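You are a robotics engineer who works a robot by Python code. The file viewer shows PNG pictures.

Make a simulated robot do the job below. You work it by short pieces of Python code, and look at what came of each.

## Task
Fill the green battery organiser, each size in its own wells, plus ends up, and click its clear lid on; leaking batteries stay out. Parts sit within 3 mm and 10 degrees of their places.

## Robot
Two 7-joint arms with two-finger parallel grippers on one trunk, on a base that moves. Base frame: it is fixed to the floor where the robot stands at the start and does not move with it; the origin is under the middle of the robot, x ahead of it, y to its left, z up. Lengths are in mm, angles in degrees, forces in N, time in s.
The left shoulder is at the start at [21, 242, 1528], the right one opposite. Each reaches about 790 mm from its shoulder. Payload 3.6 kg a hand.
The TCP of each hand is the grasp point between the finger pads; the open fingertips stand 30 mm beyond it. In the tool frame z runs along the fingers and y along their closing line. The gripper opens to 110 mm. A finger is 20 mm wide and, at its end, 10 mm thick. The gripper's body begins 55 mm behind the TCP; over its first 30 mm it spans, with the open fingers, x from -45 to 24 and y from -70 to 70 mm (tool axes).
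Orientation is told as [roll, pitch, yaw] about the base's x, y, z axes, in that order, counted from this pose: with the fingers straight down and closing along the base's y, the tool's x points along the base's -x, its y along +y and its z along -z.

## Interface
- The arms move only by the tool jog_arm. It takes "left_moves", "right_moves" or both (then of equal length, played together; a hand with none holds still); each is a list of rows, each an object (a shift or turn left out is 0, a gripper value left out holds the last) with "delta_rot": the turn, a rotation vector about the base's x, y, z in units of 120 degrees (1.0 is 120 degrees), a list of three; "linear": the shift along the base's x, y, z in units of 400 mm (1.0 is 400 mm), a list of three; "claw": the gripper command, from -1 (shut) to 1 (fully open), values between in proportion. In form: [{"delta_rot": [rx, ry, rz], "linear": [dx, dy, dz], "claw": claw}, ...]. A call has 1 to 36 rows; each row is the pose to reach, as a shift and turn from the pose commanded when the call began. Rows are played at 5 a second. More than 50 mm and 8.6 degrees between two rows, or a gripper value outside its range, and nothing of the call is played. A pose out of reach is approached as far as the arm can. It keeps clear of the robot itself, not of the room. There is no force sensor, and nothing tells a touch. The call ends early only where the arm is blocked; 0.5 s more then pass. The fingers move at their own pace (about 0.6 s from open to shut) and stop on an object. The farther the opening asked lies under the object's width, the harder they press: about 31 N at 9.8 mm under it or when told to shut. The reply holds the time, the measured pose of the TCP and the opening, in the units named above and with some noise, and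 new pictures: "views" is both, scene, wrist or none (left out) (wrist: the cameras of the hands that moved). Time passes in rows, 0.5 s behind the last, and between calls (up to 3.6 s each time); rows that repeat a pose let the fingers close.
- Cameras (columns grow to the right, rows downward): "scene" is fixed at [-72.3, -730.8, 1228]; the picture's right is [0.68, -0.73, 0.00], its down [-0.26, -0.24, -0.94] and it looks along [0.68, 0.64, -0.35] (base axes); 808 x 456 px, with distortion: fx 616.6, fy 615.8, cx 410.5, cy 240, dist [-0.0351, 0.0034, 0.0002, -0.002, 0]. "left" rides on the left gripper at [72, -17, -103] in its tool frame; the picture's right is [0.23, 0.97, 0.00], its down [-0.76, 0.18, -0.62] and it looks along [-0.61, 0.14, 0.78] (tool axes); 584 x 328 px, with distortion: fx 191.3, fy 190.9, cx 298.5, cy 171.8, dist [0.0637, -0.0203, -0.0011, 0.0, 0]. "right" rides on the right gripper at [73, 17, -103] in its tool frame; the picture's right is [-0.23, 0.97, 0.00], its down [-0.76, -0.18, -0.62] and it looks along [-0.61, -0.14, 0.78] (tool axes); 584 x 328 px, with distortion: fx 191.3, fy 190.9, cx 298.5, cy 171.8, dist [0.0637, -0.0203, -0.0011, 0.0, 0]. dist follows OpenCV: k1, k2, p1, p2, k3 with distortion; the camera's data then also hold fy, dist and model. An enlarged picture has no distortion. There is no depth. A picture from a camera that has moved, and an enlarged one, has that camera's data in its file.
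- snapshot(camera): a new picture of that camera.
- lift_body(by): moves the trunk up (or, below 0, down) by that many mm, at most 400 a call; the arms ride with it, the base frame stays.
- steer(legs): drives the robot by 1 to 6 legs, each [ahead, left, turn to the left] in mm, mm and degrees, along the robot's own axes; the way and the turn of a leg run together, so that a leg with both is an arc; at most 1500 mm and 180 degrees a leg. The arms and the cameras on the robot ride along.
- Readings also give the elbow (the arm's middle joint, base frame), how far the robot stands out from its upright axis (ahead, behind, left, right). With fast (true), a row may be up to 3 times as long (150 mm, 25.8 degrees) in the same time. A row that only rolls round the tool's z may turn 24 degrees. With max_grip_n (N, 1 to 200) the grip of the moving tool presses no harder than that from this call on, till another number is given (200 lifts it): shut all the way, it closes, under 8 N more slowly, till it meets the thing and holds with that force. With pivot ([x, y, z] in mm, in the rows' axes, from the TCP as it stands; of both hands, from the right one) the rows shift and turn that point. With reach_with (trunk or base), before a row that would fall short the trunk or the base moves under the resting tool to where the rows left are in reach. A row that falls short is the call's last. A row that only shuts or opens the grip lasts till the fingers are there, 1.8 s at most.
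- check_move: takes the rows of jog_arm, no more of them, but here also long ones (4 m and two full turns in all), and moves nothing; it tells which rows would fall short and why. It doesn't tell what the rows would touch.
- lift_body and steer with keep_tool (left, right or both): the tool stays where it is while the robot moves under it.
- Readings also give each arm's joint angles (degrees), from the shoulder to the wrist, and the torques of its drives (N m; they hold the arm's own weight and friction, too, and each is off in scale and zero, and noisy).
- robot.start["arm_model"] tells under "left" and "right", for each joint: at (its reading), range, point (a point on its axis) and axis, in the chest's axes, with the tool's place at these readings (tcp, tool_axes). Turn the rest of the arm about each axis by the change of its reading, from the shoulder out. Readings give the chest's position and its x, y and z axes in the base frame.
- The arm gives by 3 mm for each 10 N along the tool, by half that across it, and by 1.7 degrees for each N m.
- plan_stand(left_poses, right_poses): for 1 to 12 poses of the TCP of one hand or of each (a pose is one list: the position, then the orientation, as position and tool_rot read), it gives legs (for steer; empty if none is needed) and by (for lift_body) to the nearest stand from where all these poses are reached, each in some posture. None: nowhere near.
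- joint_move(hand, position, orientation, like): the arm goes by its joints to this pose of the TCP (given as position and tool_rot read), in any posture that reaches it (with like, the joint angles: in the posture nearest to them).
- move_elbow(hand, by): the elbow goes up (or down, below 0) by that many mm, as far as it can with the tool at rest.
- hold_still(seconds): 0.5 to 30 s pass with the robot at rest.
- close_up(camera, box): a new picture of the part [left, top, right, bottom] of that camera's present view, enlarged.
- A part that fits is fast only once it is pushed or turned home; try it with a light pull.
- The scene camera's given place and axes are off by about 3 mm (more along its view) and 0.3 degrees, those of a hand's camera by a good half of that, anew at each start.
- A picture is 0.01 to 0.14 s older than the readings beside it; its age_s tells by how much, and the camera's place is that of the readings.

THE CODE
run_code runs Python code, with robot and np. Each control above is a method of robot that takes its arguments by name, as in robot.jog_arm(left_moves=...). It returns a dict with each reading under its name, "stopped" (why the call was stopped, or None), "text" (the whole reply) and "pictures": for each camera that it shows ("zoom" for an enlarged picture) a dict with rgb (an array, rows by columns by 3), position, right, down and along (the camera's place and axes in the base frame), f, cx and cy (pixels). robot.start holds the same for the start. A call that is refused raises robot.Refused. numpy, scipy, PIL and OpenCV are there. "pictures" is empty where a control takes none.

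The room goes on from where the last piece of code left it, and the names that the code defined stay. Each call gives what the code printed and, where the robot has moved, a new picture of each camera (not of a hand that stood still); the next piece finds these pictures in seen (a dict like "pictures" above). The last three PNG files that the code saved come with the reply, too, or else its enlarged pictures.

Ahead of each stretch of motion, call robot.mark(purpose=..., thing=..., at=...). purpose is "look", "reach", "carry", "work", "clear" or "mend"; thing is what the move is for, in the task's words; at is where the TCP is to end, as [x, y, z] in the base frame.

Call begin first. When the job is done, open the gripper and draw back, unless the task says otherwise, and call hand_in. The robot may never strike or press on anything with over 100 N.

Request:
begin()

```text
The code runs in /workdir/runs/start0.
clock: 0.0
left_position: [347.2, -23.4, 1149.7]
left_tool_rot: [0.0, 0.1, 0.1]
left_opening: 109.8
left_joint angles: [22.8, -7.9, -44.0, 91.8, 72.1, -149.0, 109.1]
left_joint torques: [10.86, -6.65, 1.03, 5.08, 0.03, 0.06, 0.02]
left_elbow: [158.2, 179.8, 1254.8]
right_position: [192.1, -290.2, 1048.4]
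right_tool_rot: [-0.1, 0.1, 0.2]
right_opening: 109.9
right_joint angles: [-4.5, 59.8, -47.9, 122.8, 57.6, -85.3, 80.0]
right_joint torques: [3.46, 7.46, 3.45, 4.0, 0.03, 0.01, 0.0]
right_elbow: [25.0, -500.7, 1351.7]
trunk travel left (down, up): [-641.0, 122.0]
robot x, y, heading: [1.9, -0.8, 0.1]
stands out: [402.0, 296.0, 302.0, 576.0]
chest position: [0.9, -0.6, 1527.2]
chest axes: [[1.0, 0.0, -0.0037], [0.0, 1.0, 0.0002], [0.0037, -0.0002, 1.0]]
at 0 s; pictures: scene, right, left
```

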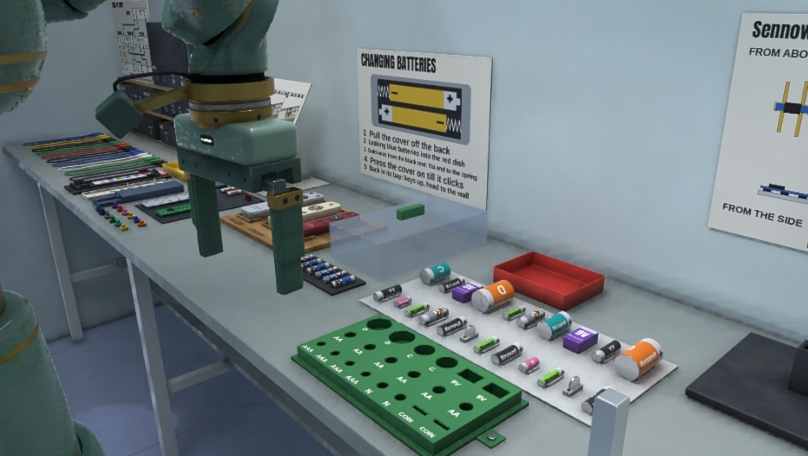

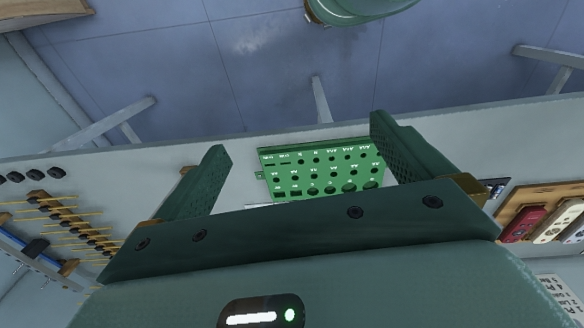

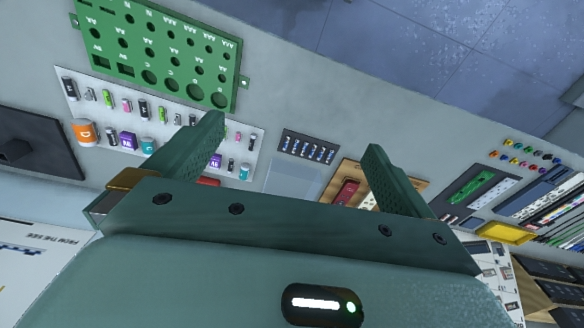

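```python
from PIL import Image
import cv2, json
print(robot.start.keys())
for k,v in robot.start['pictures'].items():
    print(k,{a:(b if a!='rgb' else b.shape) for a,b in v.items()})
print(robot.start['arm_model'])
def cu(cam,box,name):
    r=robot.close_up(camera=cam,box=box)
    p=r['pictures']['zoom']
    Image.fromarray(p['rgb']).save(name)
    print({a:(b if a!='rgb' else b.shape) for a,b in p.items()})
    return p
z1=cu('scene',[350,240,690,440],'z1.png')
z2=cu('scene',[280,300,540,456],'z2.png')
z3=cu('scene',[300,170,520,300],'z3.png')
```

```text
dict_keys(['stopped', 'text', 'clock', 'left_position', 'left_tool_rot', 'left_opening', 'left_joint angles', 'left_joint torques', 'left_elbow', 'right_position', 'right_tool_rot', 'right_opening', 'right_joint angles', 'right_joint torques', 'right_elbow', 'trunk travel left (down, up)', 'robot x, y, heading', 'stands out', 'chest position', 'chest axes', 'pictures', 'arm_model'])
scene {'position': array([ -72.3, -730.8, 1228. ]), 'right': array([ 0.6829, -0.7305,  0.    ]), 'down': array([-0.258 , -0.2412, -0.9356]), 'along': array([ 0.6834,  0.6389, -0.3532]), 'f': 616.6, 'cx': 410.5, 'cy': 240.0, 'fy': 615.8, 'dist': array([-0.0351,  0.0034,  0.0002, -0.002 ,  0.    ]), 'model': 'radial', 'age_s': 0.111, 'rgb': (456, 808, 3)}
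right {'position': array([ 118. , -276.6, 1151.7]), 'right': array([2.244e-01, 9.745e-01, 5.000e-04]), 'down': array([ 0.7611, -0.1756,  0.6244]), 'along': array([ 0.6086, -0.1397, -0.7811]), 'f': 191.3, 'cx': 298.5, 'cy': 171.8, 'fy': 190.9, 'dist': array([ 0.0637, -0.0203, -0.0011,  0.    ,  0.    ]), 'model': 'radial', 'age_s': 0.12, 'rgb': (328, 584, 3)}
left {'position': array([ 275.1,  -40.8, 1253.8]), 'right': array([-2.278e-01,  9.736e-01, -6.000e-04]), 'down': array([0.7602, 0.1783, 0.6248]), 'along': array([ 0.6085,  0.1419, -0.7808]), 'f': 191.3, 'cx': 298.5, 'cy': 171.8, 'fy': 190.9, 'dist': array([ 0.0637, -0.0203, -0.0011,  0.    ,  0.    ]), 'model': 'radial', 'age_s': 0.108, 'rgb': (328, 584, 3)}
{'left': {'at': [22.83, -7.88, -44.01, 91.78, 72.06, -149.03, 109.07], 'range': [[-66.0, 170.0], [-23.0, 147.0], [-147.0, 147.0], [2.0, 144.0], [-164.0, 164.0], [-164.0, 164.0], [-172.0, 172.0]], 'point': [[19.7, 174.0, 0.2], [19.7, 242.0, 0.2], [55.7, 229.1, -85.2], [157.9, 179.1, -273.9], [226.2, 111.5, -263.7], [346.4, -22.4, -186.3], [346.6, -22.4, -241.3]], 'axis': [[0.0, -1.0, 0.0002], [0.9216, 0.0001, 0.3882], [-0.3845, 0.1374, 0.9128], [-0.6786, -0.7125, -0.1786], [-0.6135, 0.6835, -0.3954], [-0.8205, 0.2826, 0.4968], [-0.004, 0.0003, 1.0]], 'slides': [False, False, False, False, False, False, False], 'tcp': [347.1, -22.5, -376.3], 'tool_axes': [[-1.0, -0.0004, -0.004], [-0.0004, 1.0, -0.0003], [0.004, -0.0003, -1.0]]}, 'right': {'at': [-4.49, 59.8, -47.88, 122.78, 57.64, -85.31, 79.95], 'range': [[-66.0, 170.0], [-23.0, 147.0], [-147.0, 147.0], [2.0, 144.0], [-164.0, 164.0], [-164.0, 164.0], [-172.0, 172.0]], 'point': [[19.7, -173.4, 0.3], [19.7, -241.4, 0.3], [16.0, -322.3, -46.6], [25.4, -500.2, -176.3], [84.1, -443.5, -228.1], [190.1, -290.4, -288.8],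 [190.4, -290.5, -343.8]], 'axis': [[0.0, -1.0, 0.0002], [-0.9969, 0.0, 0.0781], [-0.0393, -0.8644, -0.5013], [0.7848, -0.3372, 0.52], [0.5413, 0.7816, -0.31], [0.8553, -0.1492, -0.4962], [0.0044, -0.0012, -1.0]], 'slides': [False, False, False, False, False, False, False], 'tcp': [191.0, -290.6, -478.8], 'tool_axes': [[-1.0, -0.0029, -0.0044], [-0.0029, 1.0, -0.0012], [0.0044, -0.0012, -1.0]]}}
{'position': array([ -72.3, -730.8, 1228. ]), 'right': array([ 0.6829, -0.7305,  0.    ]), 'down': array([-0.258 , -0.2412, -0.9356]), 'along': array([ 0.6834,  0.6389, -0.3532]), 'f': 1384.3, 'cx': 153.7, 'cy': -0.1, 'age_s': 0.111, 'rgb': (455, 808, 3)}
{'position': array([ -72.3, -730.8, 1228. ]), 'right': array([ 0.6829, -0.7305,  0.    ]), 'down': array([-0.258 , -0.2412, -0.9356]), 'along': array([ 0.6834,  0.6389, -0.3532]), 'f': 1781.4, 'cx': 404.4, 'cy': -173.6, 'age_s': 0.111, 'rgb': (455, 808, 3)}
{'position': array([ -72.3, -730.8, 1228. ]), 'right': array([ 0.6829, -0.7305,  0.    ]), 'down': array([-0.258 , -0.2412, -0.9356]), 'along': array([ 0.6834,  0.6389, -0.3532]), 'f': 2151.7, 'cx': 405.3, 'cy': 245.0, 'age_s': 0.111, 'rgb': (455, 808, 3)}
at 0 s; pictures: z1.png, z2.png, z3.png
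```

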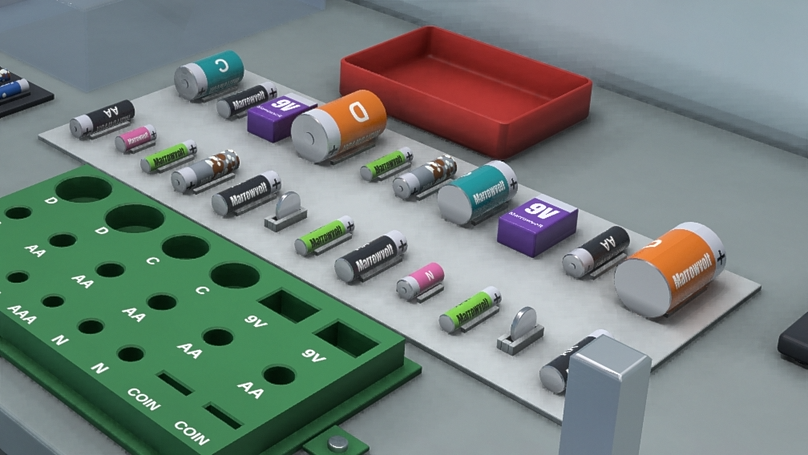

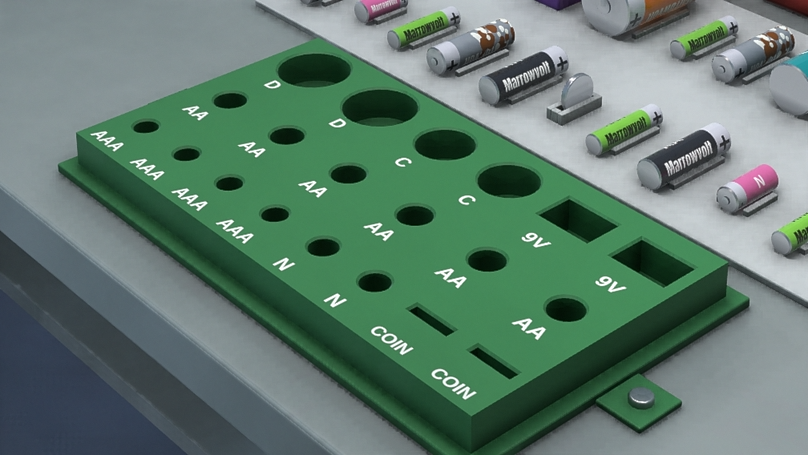

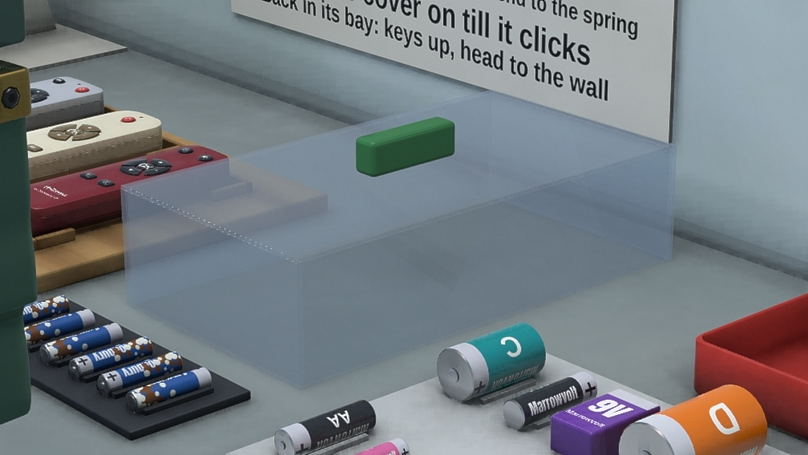

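```python
z4=cu('left',[30,0,290,200],'z4.png')
z5=cu('right',[235,125,405,215],'z5.png')
z6=cu('left',[200,110,380,220],'z6.png')
```

```text
{'position': array([ 275.1,  -40.8, 1253.8]), 'right': array([-2.278e-01,  9.736e-01, -6.000e-04]), 'down': array([0.7602, 0.1783, 0.6248]), 'along': array([ 0.6085,  0.1419, -0.7808]), 'f': 321.2, 'cx': 517.8, 'cy': 279.8, 'age_s': 0.108, 'rgb': (327, 584, 3)}
{'position': array([ 118. , -276.6, 1151.7]), 'right': array([2.244e-01, 9.745e-01, 5.000e-04]), 'down': array([ 0.7611, -0.1756,  0.6244]), 'along': array([ 0.6086, -0.1397, -0.7811]), 'f': 665.4, 'cx': 219.5, 'cy': 169.6, 'age_s': 0.12, 'rgb': (327, 584, 3)}
{'position': array([ 275.1,  -40.8, 1253.8]), 'right': array([-2.278e-01,  9.736e-01, -6.000e-04]), 'down': array([0.7602, 0.1783, 0.6248]), 'along': array([ 0.6085,  0.1419, -0.7808]), 'f': 570.8, 'cx': 316.4, 'cy': 183.4, 'age_s': 0.108, 'rgb': (327, 584, 3)}
at 0 s; pictures: z4.png, z5.png, z6.png
```

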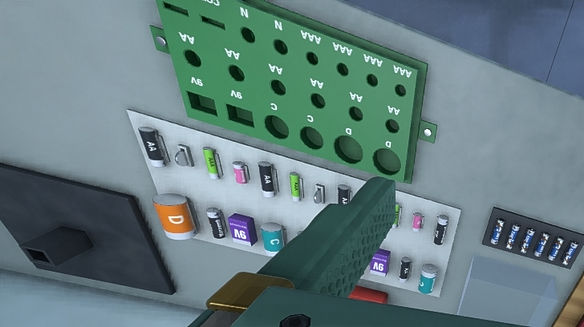

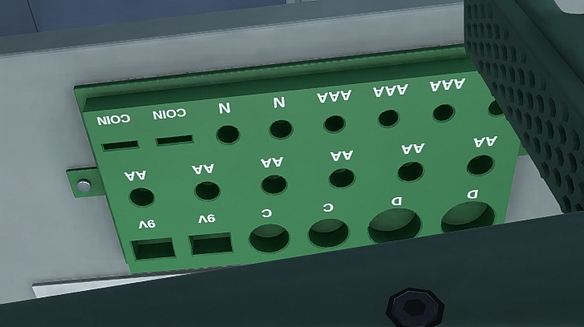

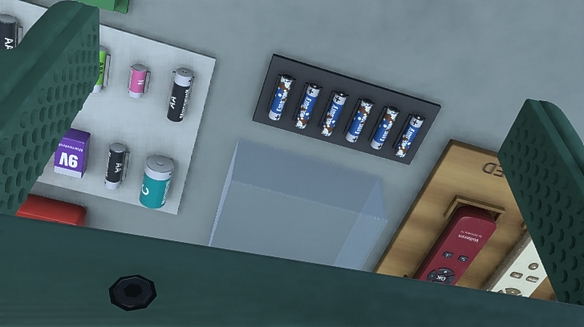

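```python
s1=cu('scene',[362,255,497,331],'s1.png')
s2=cu('scene',[440,275,585,357],'s2.png')
s3=cu('scene',[520,325,680,420],'s3.png')
```

```text
{'position': array([ -72.3, -730.8, 1228. ]), 'right': array([ 0.6829, -0.7305,  0.    ]), 'down': array([-0.258 , -0.2412, -0.9356]), 'along': array([ 0.6834,  0.6389, -0.3532]), 'f': 3682.7, 'cx': 289.7, 'cy': -89.9, 'age_s': 0.111, 'rgb': (455, 808, 3)}
{'position': array([ -72.3, -730.8, 1228. ]), 'right': array([ 0.6829, -0.7305,  0.    ]), 'down': array([-0.258 , -0.2412, -0.9356]), 'along': array([ 0.6834,  0.6389, -0.3532]), 'f': 3396.1, 'cx': -160.8, 'cy': -193.0, 'age_s': 0.111, 'rgb': (455, 808, 3)}
{'position': array([ -72.3, -730.8, 1228. ]), 'right': array([ 0.6829, -0.7305,  0.    ]), 'down': array([-0.258 , -0.2412, -0.9356]), 'along': array([ 0.6834,  0.6389, -0.3532]), 'f': 2894.0, 'cx': -494.3, 'cy': -400.3, 'age_s': 0.111, 'rgb': (455, 808, 3)}
at 0 s; pictures: s1.png, s2.png, s3.png
```

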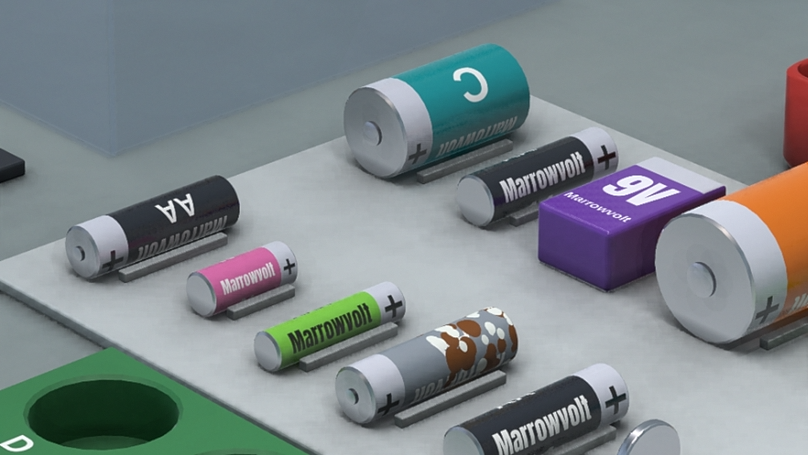

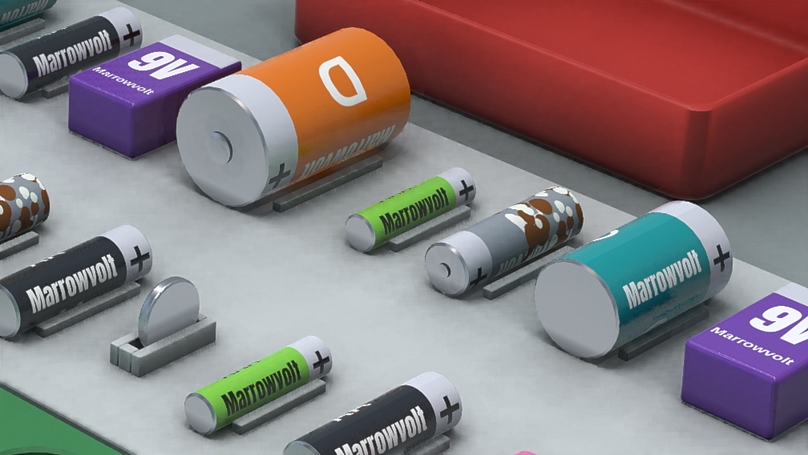

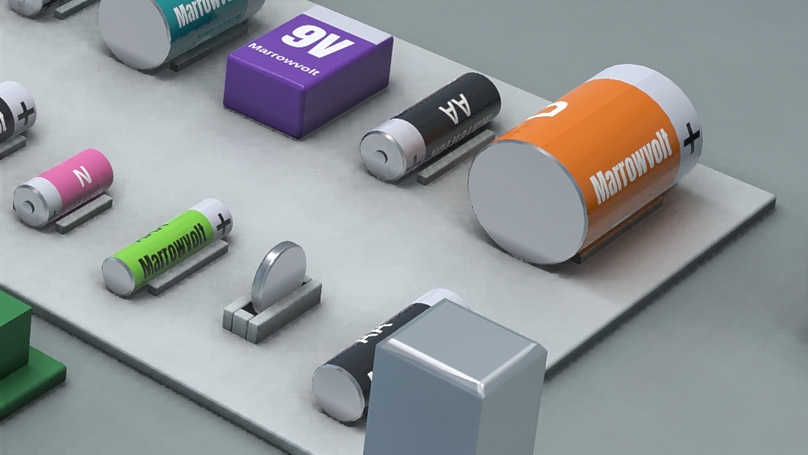

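```python
a=cu('right',[60,100,280,260],'a.png')
b=cu('left',[0,60,200,260],'b.png')
c=cu('scene',[540,290,808,456],'c.png')
```

```text
{'position': array([ 118. , -276.6, 1151.7]), 'right': array([2.244e-01, 9.745e-01, 5.000e-04]), 'down': array([ 0.7611, -0.1756,  0.6244]), 'along': array([ 0.6086, -0.1397, -0.7811]), 'f': 394.6, 'cx': 545.3, 'cy': 146.9, 'age_s': 0.12, 'rgb': (327, 584, 3)}
{'position': array([ 275.1,  -40.8, 1253.8]), 'right': array([-2.278e-01,  9.736e-01, -6.000e-04]), 'down': array([0.7602, 0.1783, 0.6248]), 'along': array([ 0.6085,  0.1419, -0.7808]), 'f': 321.0, 'cx': 521.1, 'cy': 182.2, 'age_s': 0.108, 'rgb': (327, 584, 3)}
{'position': array([ -72.3, -730.8, 1228. ]), 'right': array([ 0.6829, -0.7305,  0.    ]), 'down': array([-0.258 , -0.2412, -0.9356]), 'along': array([ 0.6834,  0.6389, -0.3532]), 'f': 1644.5, 'cx': -311.8, 'cy': -133.9, 'age_s': 0.111, 'rgb': (455, 808, 3)}
at 0 s; pictures: a.png, b.png, c.png
```

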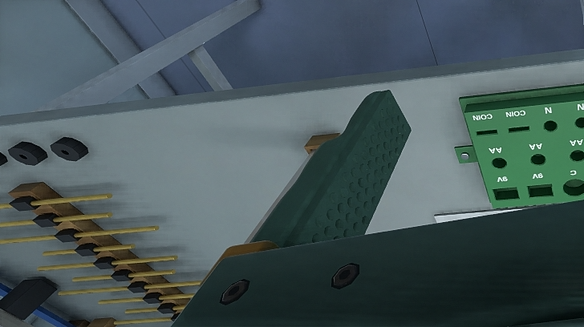

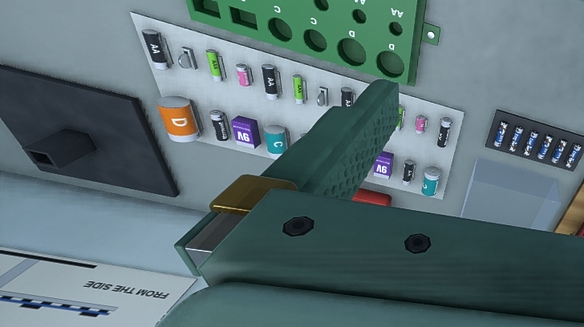

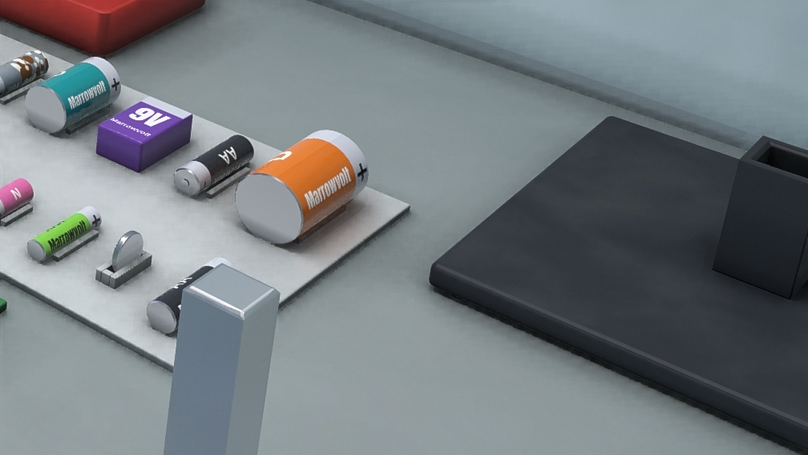

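```python
from scipy.spatial.transform import Rotation as Rot
from scipy.optimize import least_squares
def ray(p,u,v):
    if 'dist' in p and p.get('dist') is not None:
        K=np.array([[p['f'],0,p['cx']],[0,p.get('fy',p['f']),p['cy']],[0,0,1]])
        q=cv2.undistortPointsIter(np.array([[[u,v]]],float),K,np.array(p['dist'],float),None,None,(3,100,1e-10))[0,0]
    else:
        q=[(u-p['cx'])/p['f'],(v-p['cy'])/p['f']]
    d=np.array(p['along'])+q[0]*np.array(p['right'])+q[1]*np.array(p['down'])
    return np.array(p['position'],float),d/np.linalg.norm(d)
def proj(p,X):
    X=np.atleast_2d(np.array(X,float))-p['position']
    c=np.stack([X@p['right'],X@p['down'],X@p['along']],1)
    x=c[:,0]/c[:,2]; y=c[:,1]/c[:,2]
    if 'dist' in p and p.get('dist') is not None:
        k1,k2,p1,p2,k3=p['dist']; r2=x*x+y*y; s=1+k1*r2+k2*r2*r2+k3*r2**3
        x,y=x*s+2*p1*x*y+p2*(r2+2*x*x), y*s+p1*(r2+2*y*y)+2*p2*x*y
    return np.stack([p['f']*x+p['cx'],p.get('fy',p['f'])*y+p['cy']],1)
def onz(p,u,v,z):
    o,d=ray(p,u,v); return o+d*(z-o[2])/d[2]
def tri(obs):
    A=np.zeros((3,3));b=np.zeros(3);rs=[]
    for p,u,v in obs:
        o,d=ray(p,u,v);M=np.eye(3)-np.outer(d,d);A+=M;b+=M@o;rs.append((o,M))
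    X=np.linalg.solve(A,b)
    return X,[round(float(np.linalg.norm(M@(X-o))),1) for o,M in rs]
np.set_printoptions(precision=1,suppress=True,linewidth=160)
pts={'D1':[(z2,314,70),(z4,387,161)],
'D2':[(z2,379,108),(z4,348,149),(z5,394,225)],
'C1':[(z2,445,145),(z4,311,137),(z5,328,232)],
'C2':[(z2,509,181),(z4,276,126),(z5,269,238)],
'AA1':[(z2,230,101),(z4,392,125),(z5,481,165)],
'AA6':[(z2,566,310),(z4,193,58),(z5,142,197)],
'AAA2':[(z2,186,154),(z4,372,80),(z5,443,112)],
'N2':[(z2,374,283),(z4,248,34),(z5,228,134)],
'screwR':[(z2,642,396),(z4,160,43),(z5,83,186)],
'mat_nl':[(z1,38,135),(z4,461,210)],
'mat_fr':[(z1,761,287),(z4,168,236)],
}
for k,o in pts.items(): print(k,*tri(o))
```

```text
D1 [ 455.8 -179.   815.3] [1.4, 1.4]
D2 [ 451.  -228.9  817. ] [3.0, 1.0, 2.3]
C1 [ 446.3 -273.8  817.7] [2.9, 0.8, 2.6]
C2 [ 442.2 -314.3  818.4] [2.9, 1.0, 2.8]
AA1 [ 409.  -172.3  816.7] [3.0, 0.0, 3.0]
AA6 [ 386.8 -388.9  818.2] [2.8, 1.4, 2.7]
AAA2 [ 363.8 -194.4  816.5] [2.7, 0.7, 2.1]
N2 [ 349.9 -323.   817.6] [2.6, 1.0, 2.5]
screwR [ 381.5 -430.1  804. ] [3.6, 2.9, 2.5]
mat_nl [513.8 -74.2 796.9] [2.3, 2.3]
mat_fr [ 658.  -522.7  804.9] [6.2, 6.2]
at 0 s; pictures: none, as the robot has not moved
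```

```python
g1=cu('scene',[130,160,370,300],'g1.png')
g2=cu('scene',[60,40,340,200],'g2.png')
g3=cu('right',[340,90,500,200],'g3.png')
```

```text
{'position': array([ -72.3, -730.8, 1228. ]), 'right': array([ 0.7, -0.7,  0. ]), 'down': array([-0.3, -0.2, -0.9]), 'along': array([ 0.7,  0.6, -0.4]), 'f': 1991.1, 'cx': 924.5, 'cy': 260.1, 'age_s': 0.111, 'rgb': (455, 808, 3)}
{'position': array([ -72.3, -730.8, 1228. ]), 'right': array([ 0.7, -0.7,  0. ]), 'down': array([-0.3, -0.2, -0.9]), 'along': array([ 0.7,  0.6, -0.4]), 'f': 1724.3, 'cx': 998.0, 'cy': 567.3, 'age_s': 0.111, 'rgb': (455, 808, 3)}
{'position': array([ 118. , -276.6, 1151.7]), 'right': array([0.2, 1. , 0. ]), 'down': array([ 0.8, -0.2,  0.6]), 'along': array([ 0.6, -0.1, -0.8]), 'f': 574.8, 'cx': -59.6, 'cy': 242.6, 'age_s': 0.12, 'rgb': (327, 584, 3)}
at 0 s; pictures: g1.png, g2.png, g3.png
```

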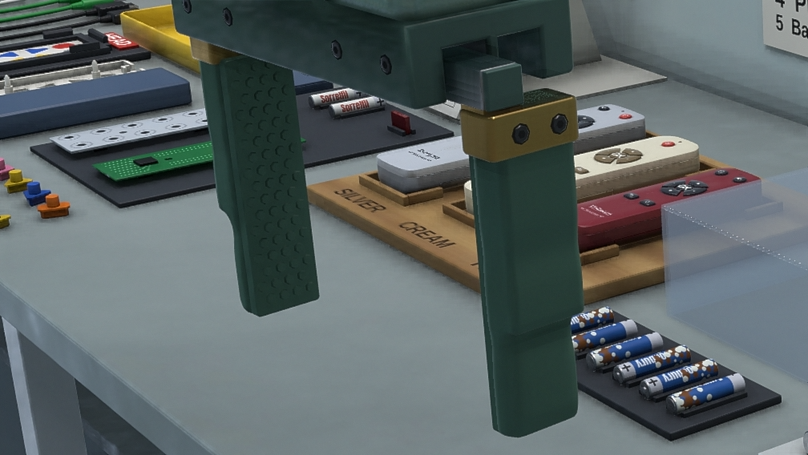

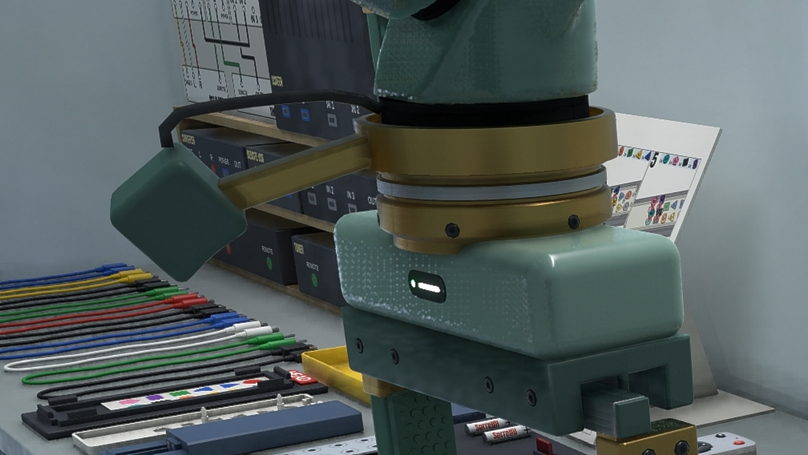

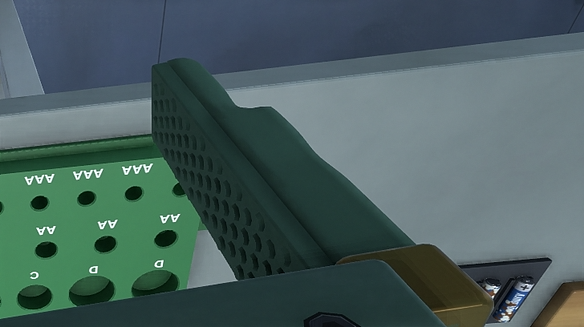

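```python
np.set_printoptions(precision=2,suppress=True,linewidth=170)
R0=np.diag([-1.,1,-1])
def Rof(rpy): return Rot.from_euler('xyz',rpy,degrees=True).as_matrix()@R0
def rpyof(R): return Rot.from_matrix(R@R0.T).as_euler('xyz',degrees=True)
S=robot.start
Pr=np.array(S['right_position']);Rr=Rof(S['right_tool_rot'])
def tool_plane(p,u,v,P,R,ax,val):
    o,d=ray(p,u,v); o=R.T@(o-P); d=R.T@d
    return o+d*(val-o[ax])/d[ax]
print('far finger inner face y=55')
for uv in [(258,317),(319,299),(232,65),(293,70)]: print(uv,tool_plane(g1,*uv,Pr,Rr,1,55))
print('far finger side x=10')
for uv in [(258,317),(241,308),(231,215),(219,207),(203,70)]: print(uv,tool_plane(g1,*uv,Pr,Rr,0,10))
print('near finger side x=10')
for uv in [(493,429),(512,437),(507,345),(511,330),(501,165),(475,160),(495,113),(495,160)]: print(uv,tool_plane(g1,*uv,Pr,Rr,0,10))
print('camera housing y=17')
for uv in [(110,205),(178,143),(247,222),(183,283),(165,120)]: print(uv,tool_plane(g2,*uv,Pr,Rr,1,17))
print('body x=24')
for uv in [(343,305),(346,372),(552,365),(555,435),(337,220),(548,260)]: print(uv,tool_plane(g2,*uv,Pr,Rr,0,20))
print('body y=-60')
for uv in [(552,365),(555,435),(690,335),(693,403),(680,240)]: print(uv,tool_plane(g2,*uv,Pr,Rr,1,-60))
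```

```text
far finger inner face y=55
(258, 317) [11.22 55.   35.1 ]
(319, 299) [-8.24 55.   35.27]
(232, 65) [  9.5   55.   -38.27]
(293, 70) [ -8.34  55.   -33.34]
far finger side x=10
(258, 317) [10.   57.36 36.12]
(241, 308) [10.   66.75 35.92]
(231, 215) [10.   65.52  7.24]
(219, 207) [10.   72.    6.37]
(203, 70) [ 10.    70.83 -34.06]
near finger side x=10
(493, 429) [ 10.   -55.5   34.92]
(512, 437) [ 10.   -63.42  34.54]
(507, 345) [ 10.   -64.42   9.65]
(511, 330) [ 10.   -66.58   5.12]
(501, 165) [ 10.   -67.79 -36.72]
(475, 160) [ 10.   -57.4  -35.68]
(495, 113) [ 10.   -67.03 -49.12]
(495, 160) [ 10.   -65.54 -37.45]
camera housing y=17
(110, 205) [  98.89   17.   -112.23]
(178, 143) [  79.85   17.   -125.68]
(247, 222) [  65.35   17.   -104.04]
(183, 283) [ 84.38  17.   -90.6 ]
(165, 120) [  82.13   17.   -131.54]
body x=24
(343, 305) [ 20.    61.99 -68.46]
(346, 372) [ 20.    65.97 -46.79]
(552, 365) [ 20.   -50.55 -68.56]
(555, 435) [ 20.   -48.85 -49.02]
(337, 220) [ 20.    58.53 -94.66]
(548, 260) [ 20.   -53.24 -96.67]
body y=-60
(552, 365) [ 25.97 -60.   -71.22]
(555, 435) [ 27.02 -60.   -52.71]
(690, 335) [-18.37 -60.   -71.66]
(693, 403) [-17.91 -60.   -52.44]
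(680, 240) [-17.07 -60.   -97.91]
at 0 s; pictures: none, as the robot has not moved
```

```python
def Rtool(az,tilt):
    # fingers point towards azimuth az (deg) tilted 'tilt' from straight down; tilt>0: camera on top
    t=np.radians(tilt)
    z=np.array([np.sin(t),0,-np.cos(t)]);x=np.array([np.cos(t),0,np.sin(t)]);y=np.cross(z,x)
    return Rot.from_euler('z',az,degrees=True).as_matrix()@np.stack([x,y,z],1)
def pose(P,R): return [float(v) for v in P]+[float(v) for v in rpyof(R)]
print('post top',tri([(c,228,287),(a,320,150)]))
for z in (900,950,1000): print(onz(c,228,287,z))
print('post base',onz(a,320,143,797))
print('table edge',onz(a,100,113,795),onz(a,450,67,795))
for nm,(p,u,v) in {'AA1':(z1,103,118),'AA12':(z1,580,360),'C1':(z1,209,75),'D2':(z1,672,270),'dish':(z1,500,155),'dish2':(z1,592,78)}.items(): print(nm,onz(p,u,v,805))
for uv in [(128,305),(303,388),(670,262)]: print('lid',onz(z3,*uv,795))
for az in (0,30,60):
  for tl in (20,30):
    ps=[pose([535,-110,825],Rtool(174,-tl)),pose([620,-480,835],Rtool(-6,-tl)),pose([650,-150,825],Rtool(-6,-tl)),pose([520,-470,825],Rtool(-6,-tl))]
    for w in ([365,-165],[350,-325],[455,-180],[387,-389]):
        R=Rtool(az,90-tl); ps.append(pose(np.array(w+[840])-25*R[:,2],R))
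    r=robot.plan_stand(right_poses=ps)
    print(az,tl,r['text'])
```

```text
post top (array([ 323.24, -546.14,  899.11]), [44.1, 44.1])
[ 393.43 -544.08  900.  ]
[ 322.43 -572.54  950.  ]
[ 251.44 -601.01 1000.  ]
post base [ 331.01 -589.33  797.  ]
table edge [ 241.83 -799.42  795.  ] [ 275.31 -410.02  795.  ]
AA1 [ 549.35 -100.65  805.  ]
AA12 [ 513.79 -481.79  805.  ]
C1 [ 657.23 -106.04  805.  ]
D2 [ 629.41 -479.46  805.  ]
dish [ 689.91 -334.49  805.  ]
dish2 [ 849.86 -320.29  805.  ]
lid [599.19  98.37 795.  ]
lid [588.37 -45.3  795.  ]
lid [846.76 -73.81 795.  ]
0 20 legs: [[225.0, 0.0, 0.0], [0.0, 0.0, 15.0]]
by: -300.0
0 30 legs: [[225.0, 0.0, 0.0], [0.0, 0.0, 15.0]]
by: -300.0
30 20 legs: [[225.0, 0.0, 0.0], [0.0, 0.0, 15.0]]
by: -300.0
30 30 legs: [[225.0, 0.0, 0.0], [0.0, 0.0, 15.0]]
by: -300.0
60 20 legs: [[225.0, 0.0, 0.0], [0.0, 0.0, 15.0]]
by: -300.0
60 30 legs: [[225.0, 0.0, 0.0], [0.0, 0.0, 15.0]]
by: -300.0
at 0 s; pictures: scene
```

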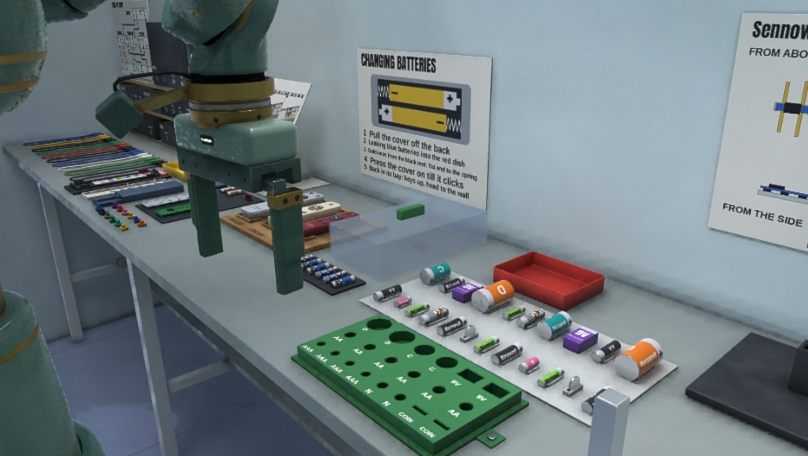

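```python
PS=S['pictures']
print('leg foot',onz(PS['right'],316,77,0), 'leg right',onz(PS['right'],515,50,0),'leg left',onz(PS['right'],153,100,0))
for uv in [(360,26),(310,15),(410,8),(335,25)]: print('base',onz(PS['right'],*uv,0),onz(PS['right'],*uv,200),onz(PS['right'],*uv,400))
print('edge',onz(PS['left'],400,97,795),onz(PS['left'],250,33,795),onz(PS['left'],520,135,795))
a=cu('right',[220,0,460,135],'a.png')
b=cu('scene',[0,200,400,456],'b.png')
c=cu('left',[200,0,584,200],'c.png')
```

```text
leg foot [ 390.34 -240.66    0.  ] leg right [505.17 733.1    0.  ] leg left [  309.28 -1182.02     0.  ]
base [226.31  -5.     0.  ] [207.5  -52.16 200.  ] [188.69 -99.33 400.  ]
base [ 133.82 -225.78    0.  ] [ 131.07 -234.6   200.  ] [ 128.33 -243.43  400.  ]
base [215.57 211.49   0.  ] [198.62 126.73 200.  ] [181.68  41.97 400.  ]
base [ 195.17 -118.36    0.  ] [ 181.77 -145.84  200.  ] [ 168.37 -173.32  400.  ]
edge [364.99 219.34 795.  ] [ 323.48 -124.68  795.  ] [386.85 566.13 795.  ]
{'position': array([ 118. , -276.6, 1151.7]), 'right': array([0.22, 0.97, 0.  ]), 'down': array([ 0.76, -0.18,  0.62]), 'along': array([ 0.61, -0.14, -0.78]), 'f': 478.4, 'cx': 193.8, 'cy': 414.8, 'age_s': 0.12, 'rgb': (327, 584, 3)}
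{'position': array([ -72.3, -730.8, 1228. ]), 'right': array([ 0.68, -0.73,  0.  ]), 'down': array([-0.26, -0.24, -0.94]), 'along': array([ 0.68,  0.64, -0.35]), 'f': 1078.0, 'cx': 765.8, 'cy': 70.8, 'age_s': 0.111, 'rgb': (455, 808, 3)}
{'position': array([ 275.1,  -40.8, 1253.8]), 'right': array([-0.23,  0.97, -0.  ]), 'down': array([0.76, 0.18, 0.62]), 'along': array([ 0.61,  0.14, -0.78]), 'f': 294.8, 'cx': 149.4, 'cy': 268.1, 'age_s': 0.108, 'rgb': (327, 584, 3)}
at 0 s; pictures: a.png, b.png, c.png
```

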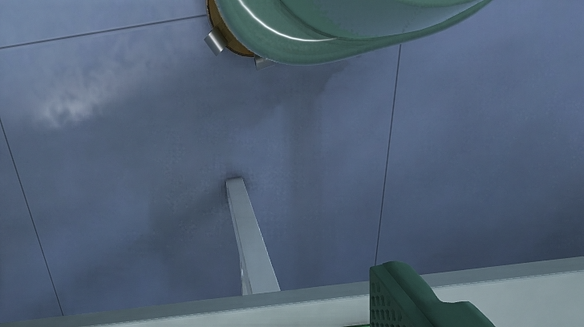

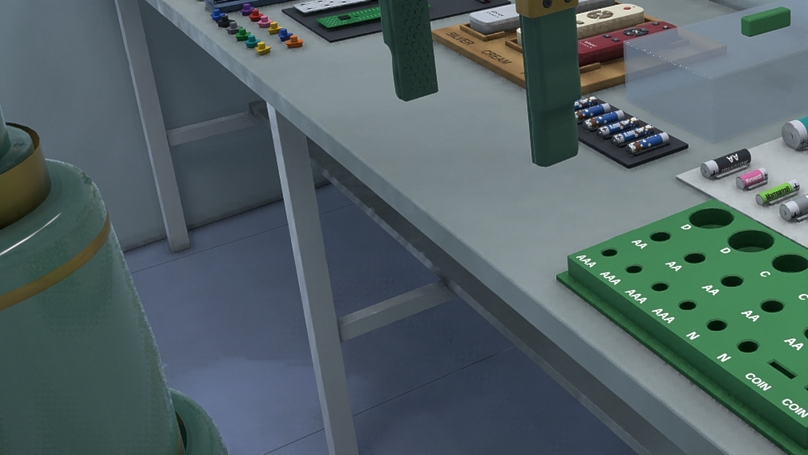

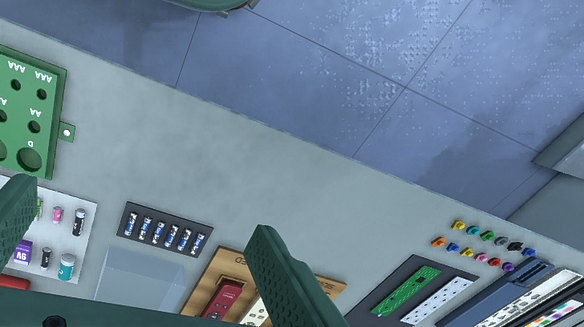

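```python
def row(P0,R0_,P,R,claw=None):
    d={'linear':[float(v) for v in (np.array(P)-P0)/400],'delta_rot':[float(v) for v in Rot.from_matrix(R@R0_.T).as_rotvec(degrees=True)/120]}
    if claw is not None: d['claw']=float(claw)
    return d
for x in (560,600,640,680,720):
    r=robot.check_move(right_moves=[row(Pr,Rr,[x,-242,830],Rof([0,0,0]))])
    print(x,r['text'])
print(r.keys())
```

```text
560 right hand would fall short: row 1 (row 1: the arm is stretched; short by 143.0 mm and 0.0 degrees; the last pose is in reach with the trunk moved by -300.0 mm; with reach_with the robot looks for a place from which the rows are in reach)
600 right hand would fall short: row 1 (row 1: the arm is stretched; short by 174.0 mm and 0.0 degrees; the last pose is in reach with the trunk moved by -350.0 mm; with reach_with the robot looks for a place from which the rows are in reach)
640 right hand would fall short: row 1 (row 1: the arm is stretched; short by 206.0 mm and 0.0 degrees; the last pose is in reach with the trunk moved by -400.0 mm; with reach_with the robot looks for a place from which the rows are in reach)
680 right hand would fall short: row 1 (row 1: the arm is stretched; short by 239.0 mm and 0.0 degrees; the last pose is in reach with the trunk moved by -500.0 mm; with reach_with the robot looks for a place from which the rows are in reach)
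720 right hand would fall short: row 1 (row 1: the arm is stretched; short by 272.0 mm and 0.0 degrees; the last pose is in reach with the trunk moved by -600.0 mm; with reach_with the robot looks for a place from which the rows are in reach)
dict_keys(['stopped', 'text', 'right hand would fall short', 'pictures'])
at 0 s; pictures: scene
```

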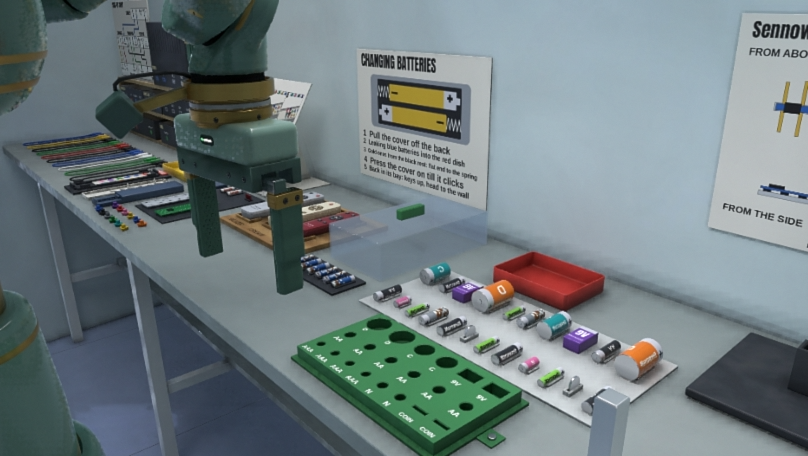

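```python
import re,time
def need(x,z):
    r=robot.check_move(right_moves=[row(Pr,Rr,[x,-242,z],Rof([0,0,0]))])
    m=re.search(r'trunk moved by (-?[\d.]+)',r['text'])
    return float(m.group(1)) if m else None
t=time.time()
for z in (830,700):
    print(z,[(x,need(x,z)) for x in range(480,800,10)])
print(time.time()-t)
```

```text
830 [(480, -200.0), (490, -200.0), (500, -200.0), (510, -250.0), (520, -250.0), (530, -250.0), (540, -250.0), (550, -300.0), (560, -300.0), (570, -300.0), (580, -300.0), (590, -350.0), (600, -350.0), (610, -350.0), (620, -400.0), (630, -400.0), (640, -400.0), (650, -450.0), (660, -450.0), (670, -450.0), (680, -500.0), (690, -500.0), (700, -550.0), (710, -550.0), (720, -600.0), (730, -600.0), (740, -500.0), (750, -550.0), (760, -550.0), (770, -600.0), (780, -600.0), (790, -300.0)]
700 [(480, -300.0), (490, -300.0), (500, -300.0), (510, -300.0), (520, -350.0), (530, -350.0), (540, -350.0), (550, -350.0), (560, -350.0), (570, -400.0), (580, -400.0), (590, -400.0), (600, -400.0), (610, -450.0), (620, -450.0), (630, -450.0), (640, -450.0), (650, -500.0), (660, -500.0), (670, -500.0), (680, -500.0), (690, -550.0), (700, -550.0), (710, -550.0), (720, -600.0), (730, -600.0), (740, -600.0), (750, -550.0), (760, -550.0), (770, -600.0), (780, -600.0), (790, -300.0)]
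35.50076770782471
at 0 s; pictures: scene
```

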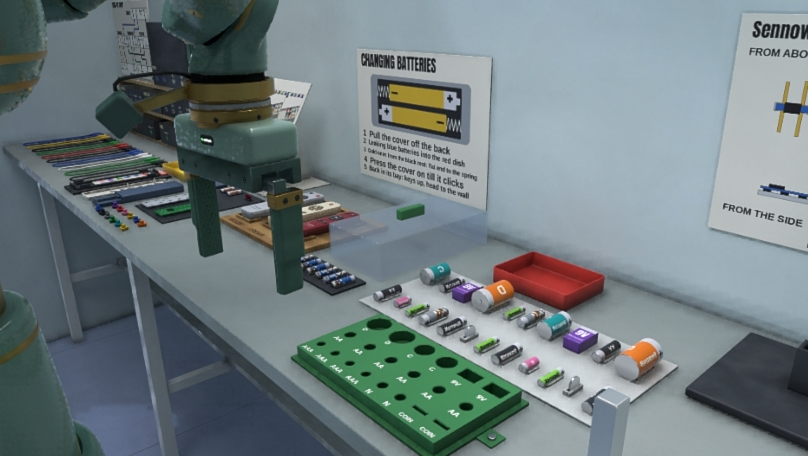

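```python
w1=cu('scene',[340,305,475,381],'w1.png')
w2=cu('scene',[400,360,535,436],'w2.png')
w3=cu('scene',[285,325,420,401],'w3.png')
```

```text
{'position': array([ -72.3, -730.8, 1228. ]), 'right': array([ 0.68, -0.73,  0.  ]), 'down': array([-0.26, -0.24, -0.94]), 'along': array([ 0.68,  0.64, -0.35]), 'f': 3674.2, 'cx': 421.0, 'cy': -388.1, 'age_s': 0.111, 'rgb': (455, 808, 3)}
{'position': array([ -72.3, -730.8, 1228. ]), 'right': array([ 0.68, -0.73,  0.  ]), 'down': array([-0.26, -0.24, -0.94]), 'along': array([ 0.68,  0.64, -0.35]), 'f': 3645.2, 'cx': 64.2, 'cy': -711.3, 'age_s': 0.111, 'rgb': (455, 808, 3)}
{'position': array([ -72.3, -730.8, 1228. ]), 'right': array([ 0.68, -0.73,  0.  ]), 'down': array([-0.26, -0.24, -0.94]), 'along': array([ 0.68,  0.64, -0.35]), 'f': 3670.1, 'cx': 749.2, 'cy': -507.1, 'age_s': 0.111, 'rgb': (455, 808, 3)}
at 0 s; pictures: w1.png, w2.png, w3.png
```

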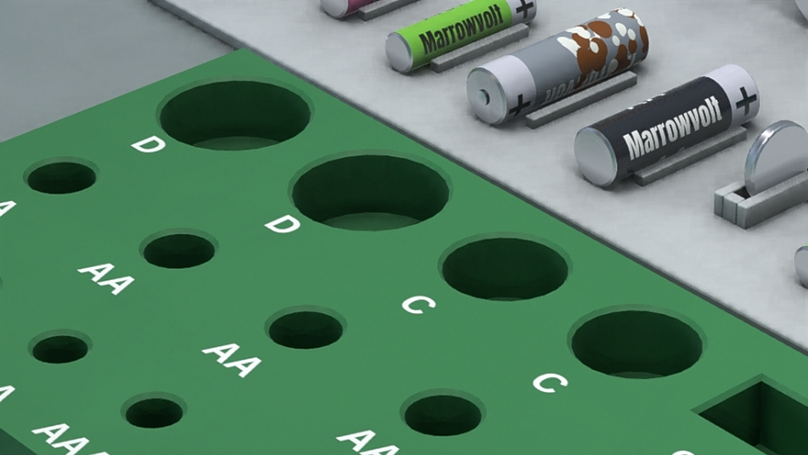

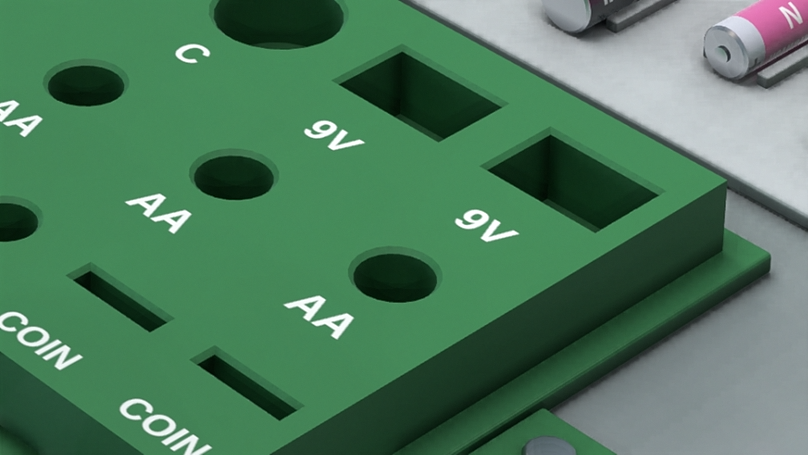

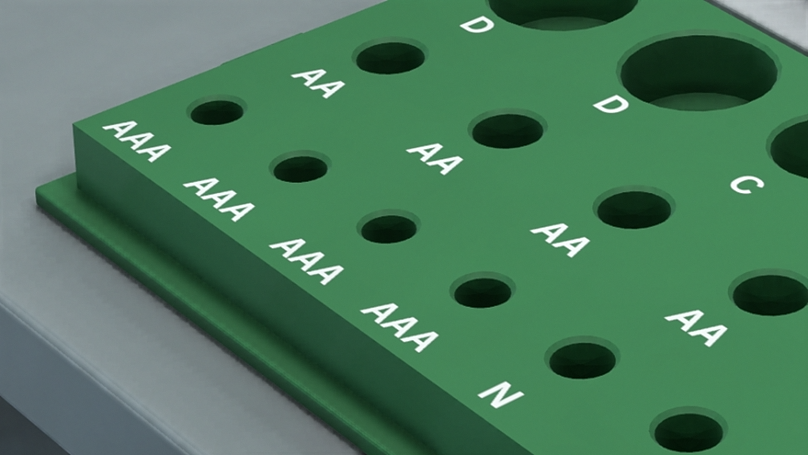

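```python
AM=S['arm_model']
def fk(q,hand='right'):
    m=AM[hand];R=np.eye(3);t=np.zeros(3);pts=[];axs=[]
    for i in range(7):
        a=np.array(m['axis'][i]);p=np.array(m['point'][i])
        pts.append(R@p+t);axs.append(R@a)
        Ri=Rot.from_rotvec(a/np.linalg.norm(a)*np.radians(q[i]-m['at'][i])).as_matrix()
        t=R@(p-Ri@p)+t;R=R@Ri
    return R@np.array(m['tcp'])+t,R@np.array(m['tool_axes']).T,np.array(pts),np.array(axs)
LO=np.array(AM['right']['range'])[:,0];HI=np.array(AM['right']['range'])[:,1]
def ik(P,R,C,q0,hand='right',it=60,center=0.05):
    Cp,CR=C;Pl=CR.T@(np.array(P)-Cp);Rl=CR.T@R;q=np.array(q0,float)
    for k in range(it):
        p,r,pts,axs=fk(q,hand)
        e=np.r_[(Pl-p)/200,Rot.from_matrix(Rl@r.T).as_rotvec()]
        J=np.vstack([np.cross(axs,p-pts).T/200,axs.T])
        Ji=J.T@np.linalg.inv(J@J.T+1e-3*np.eye(6))
        u=(q-(LO+HI)/2)/((HI-LO)/2)
        dq=Ji@e+(np.eye(7)-Ji@J)@(-center*u**5*4 if k<it-10 else 0*u)
        n=np.abs(dq).max()
        if n>0.3: dq*=0.3/n
        q=np.clip(q+np.degrees(dq),LO,HI)
    p,r,pts,axs=fk(q,hand)
    return q,np.linalg.norm(Pl-p)+np.degrees(np.linalg.norm(Rot.from_matrix(Rl@r.T).as_rotvec())),CR@pts[3]+Cp
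def chest(bx,by,h,dz):
    xs=np.interp(-dz,[0,300,400,500,600],[0,0,35,75,122]);bow=np.interp(-dz,[0,300,400,500,600],[0,0,5,11,18])
    Rz=Rot.from_euler('z',h,degrees=True).as_matrix()
    return (np.array([bx,by,1528+dz])+Rz@[xs,0,0],Rz@Rot.from_euler('y',bow,degrees=True).as_matrix())
def G(pt,R,off=25): return np.array(pt,float)-off*R[:,2],R
def interp(P0,R0_,P1,R1,n):
    rv=Rot.from_matrix(R1@R0_.T).as_rotvec()
    return [(P0+(P1-P0)*s,Rot.from_rotvec(rv*s).as_matrix()@R0_) for s in np.linspace(0,1,n+1)[1:]]
def trial(C,azl=30,azr=0,verbose=True):
    seq=[('B D',G([615,-225,814],Rtool(174,-25))),
     ('mid',G([520,-225,920],Rtool(100,20))),
     ('pl D1',G([455,-180,890],Rtool(azl,65))),
     ('pl D1',G([455,-180,845],Rtool(azl,65))),
     ('A D',G([650,-480,850],Rtool(-6,-25))),
     ('pl 9V',G([433,-397,880],Rtool(-6,65))),
     ('A AA',G([675,-147,840],Rtool(-6,-25))),
     ('pl AAA1',G([365,-165,875],Rtool(azl,65))),
     ('A AAA',G([535,-410,840],Rtool(-6,-25))),
     ('pl N2',G([350,-325,865],Rtool(azr,65))),
     ('coin',G([345,-355,860],Rtool(84,0))),
     ('lid',G([720,15,900],Rtool(84,0))),
     ]
    q=np.array(S['right_joint angles']);P,R=Pr,Rr
    for nm,(P1,R1) in seq:
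        worst=0
        for Pi,Ri in interp(P,R,P1,R1,6):
            q,e,el=ik(Pi,Ri,C,q,it=30);worst=max(worst,e)
        P,R=P1,R1
        print(f'{nm:8s}',q.round(0),round(e,1),round(worst,1),el.round(0))
for st in [(60,-140,45,-300),(100,-20,30,-350),(110,-60,15,-420)]:
    print(st);trial(chest(*st))
```

```text
(60, -140, 45, -300)
B D      [ 23.  76. -60. 117.  57. -82. 128.] 0.0 383.4 [ 492. -470. 1143.]
mid      [  3. 111. -42. 130. 104. -33. 157.] 0.0 0.0 [ 468. -495. 1323.]
pl D1    [ 153.  147. -147.  144.   22.  -92.  172.] 366.9 366.9 [ 309. -492.  992.]
pl D1    [ 156.  147. -147.  144.   13.  -96.  172.] 436.7 436.7 [ 317. -484.  987.]
A D      [ 170.  112.  -77.   19.  -73. -164.  172.] 592.8 592.8 [ 440. -524. 1138.]
pl 9V    [ 170.  147. -147.  144.  -20. -119.  172.] 473.3 590.3 [ 360. -440.  975.]
A AA     [ 170.  147. -106.   73.  -79. -164.  172.] 680.4 680.4 [ 357. -458.  984.]
pl AAA1  [  77.  -23. -147.  142. -164.  142.  171.] 101.7 648.7 [ 338.  -10. 1142.]
A AAA    [ 29.  99. -78.  96. -84.  71.  14.] 0.0 175.0 [ 462. -522. 1251.]
pl N2    [  52.  -21. -147.  142. -164.  158.  172.] 148.1 152.9 [ 304.  -59. 1033.]
coin     [ 111.  134. -126.  144. -146.   99.  -34.] 162.8 296.4 [ 286. -595. 1142.]
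lid      [  82.   32. -100.   43. -111.   90.  -54.] 0.0 39.2 [ 540. -201. 1185.]
(100, -20, 30, -350)
B D      [ 23.  85. -55. 127.  58. -77. 115.] 0.0 259.4 [ 436. -461. 1135.]
mid      [ 19. 117. -48. 132. 126. -45. 132.] 0.0 0.0 [ 382. -468. 1301.]
pl D1    [ -4.  90. -84. 144.  83.  94.  89.] 46.8 63.9 [ 409. -481. 1150.]
pl D1    [-11.  83. -77. 142.  84.  91.  91.] 0.0 36.3 [ 397. -480. 1110.]
A D      [ -66.  114.    9.   41.  164. -101.  172.] 93.8 93.8 [ 510. -388. 1199.]
pl 9V    [  -6.   96. -106.  139.   66.  135.  105.] 0.0 36.3 [ 403. -485. 1183.]
A AA     [ -66.  147.   44.    2.  164. -164.  172.] 469.9 469.9 [ 556. -212. 1258.]
pl AAA1  [ -66.  147.   77.    2.  136. -124. -172.] 643.4 643.4 [ 551. -207. 1273.]
A AAA    [ -66.  147.   87.    2.  119. -110. -172.] 545.2 603.4 [ 550. -207. 1278.]
pl N2    [  74.  147.   90.    2.  104. -100. -172.] 893.9 955.7 [  98. -468. 1266.]
coin     [  53.  147.   78.    2.   87. -104. -172.] 930.3 930.3 [ 145. -441. 1360.]
lid      [ 170.  147.  108.    2.  108.  -83. -172.] 1005.9 1149.9 [ 282. -363.  905.]
(110, -60, 15, -420)
B D      [  63.   62.  -73.  129.   79. -106.  119.] 0.0 283.8 [ 443. -493. 1020.]
mid      [104.  80. -95. 131. 130. -89. 171.] 0.0 0.0 [ 389. -549. 1114.]
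pl D1    [ 137.  147. -147.  144.   57.  -67.  172.] 238.4 238.4 [ 110. -500.  924.]
pl D1    [ 138.  147. -147.  144.   48.  -61.  172.] 242.9 242.9 [ 114. -498.  919.]
A D      [ 136.   53. -147.   72.  159.  -96.  172.] 228.2 228.2 [ 458. -466. 1216.]
pl 9V    [ 133.  147. -132.  144.   45.  -56.  172.] 194.5 200.6 [ 101. -507.  939.]
A AA     [  91.   -1. -122.   17.  164. -164.  172.] 160.5 322.9 [ 523. -169. 1060.]
pl AAA1  [ 170.  -20.   10.    2.  128.  -79. -172.] 963.2 1080.1 [ 259. -164. 1397.]
A AAA    [ -21.  147.   51.    2.  125. -120. -172.] 655.2 1171.2 [ 408. -386. 1342.]
pl N2    [ -66.  147.   88.    2.  129. -113. -172.] 608.7 608.7 [ 526. -349. 1190.]
coin     [  13.  147.   92.    2.  111. -110. -172.] 883.9 883.9 [ 239. -426. 1382.]
lid      [ 170.  147.  108.    2.  111.  -82. -172.] 1161.4 1204.0 [ 205. -436.  838.]
at 0 s; pictures: none, as the robot has not moved
```

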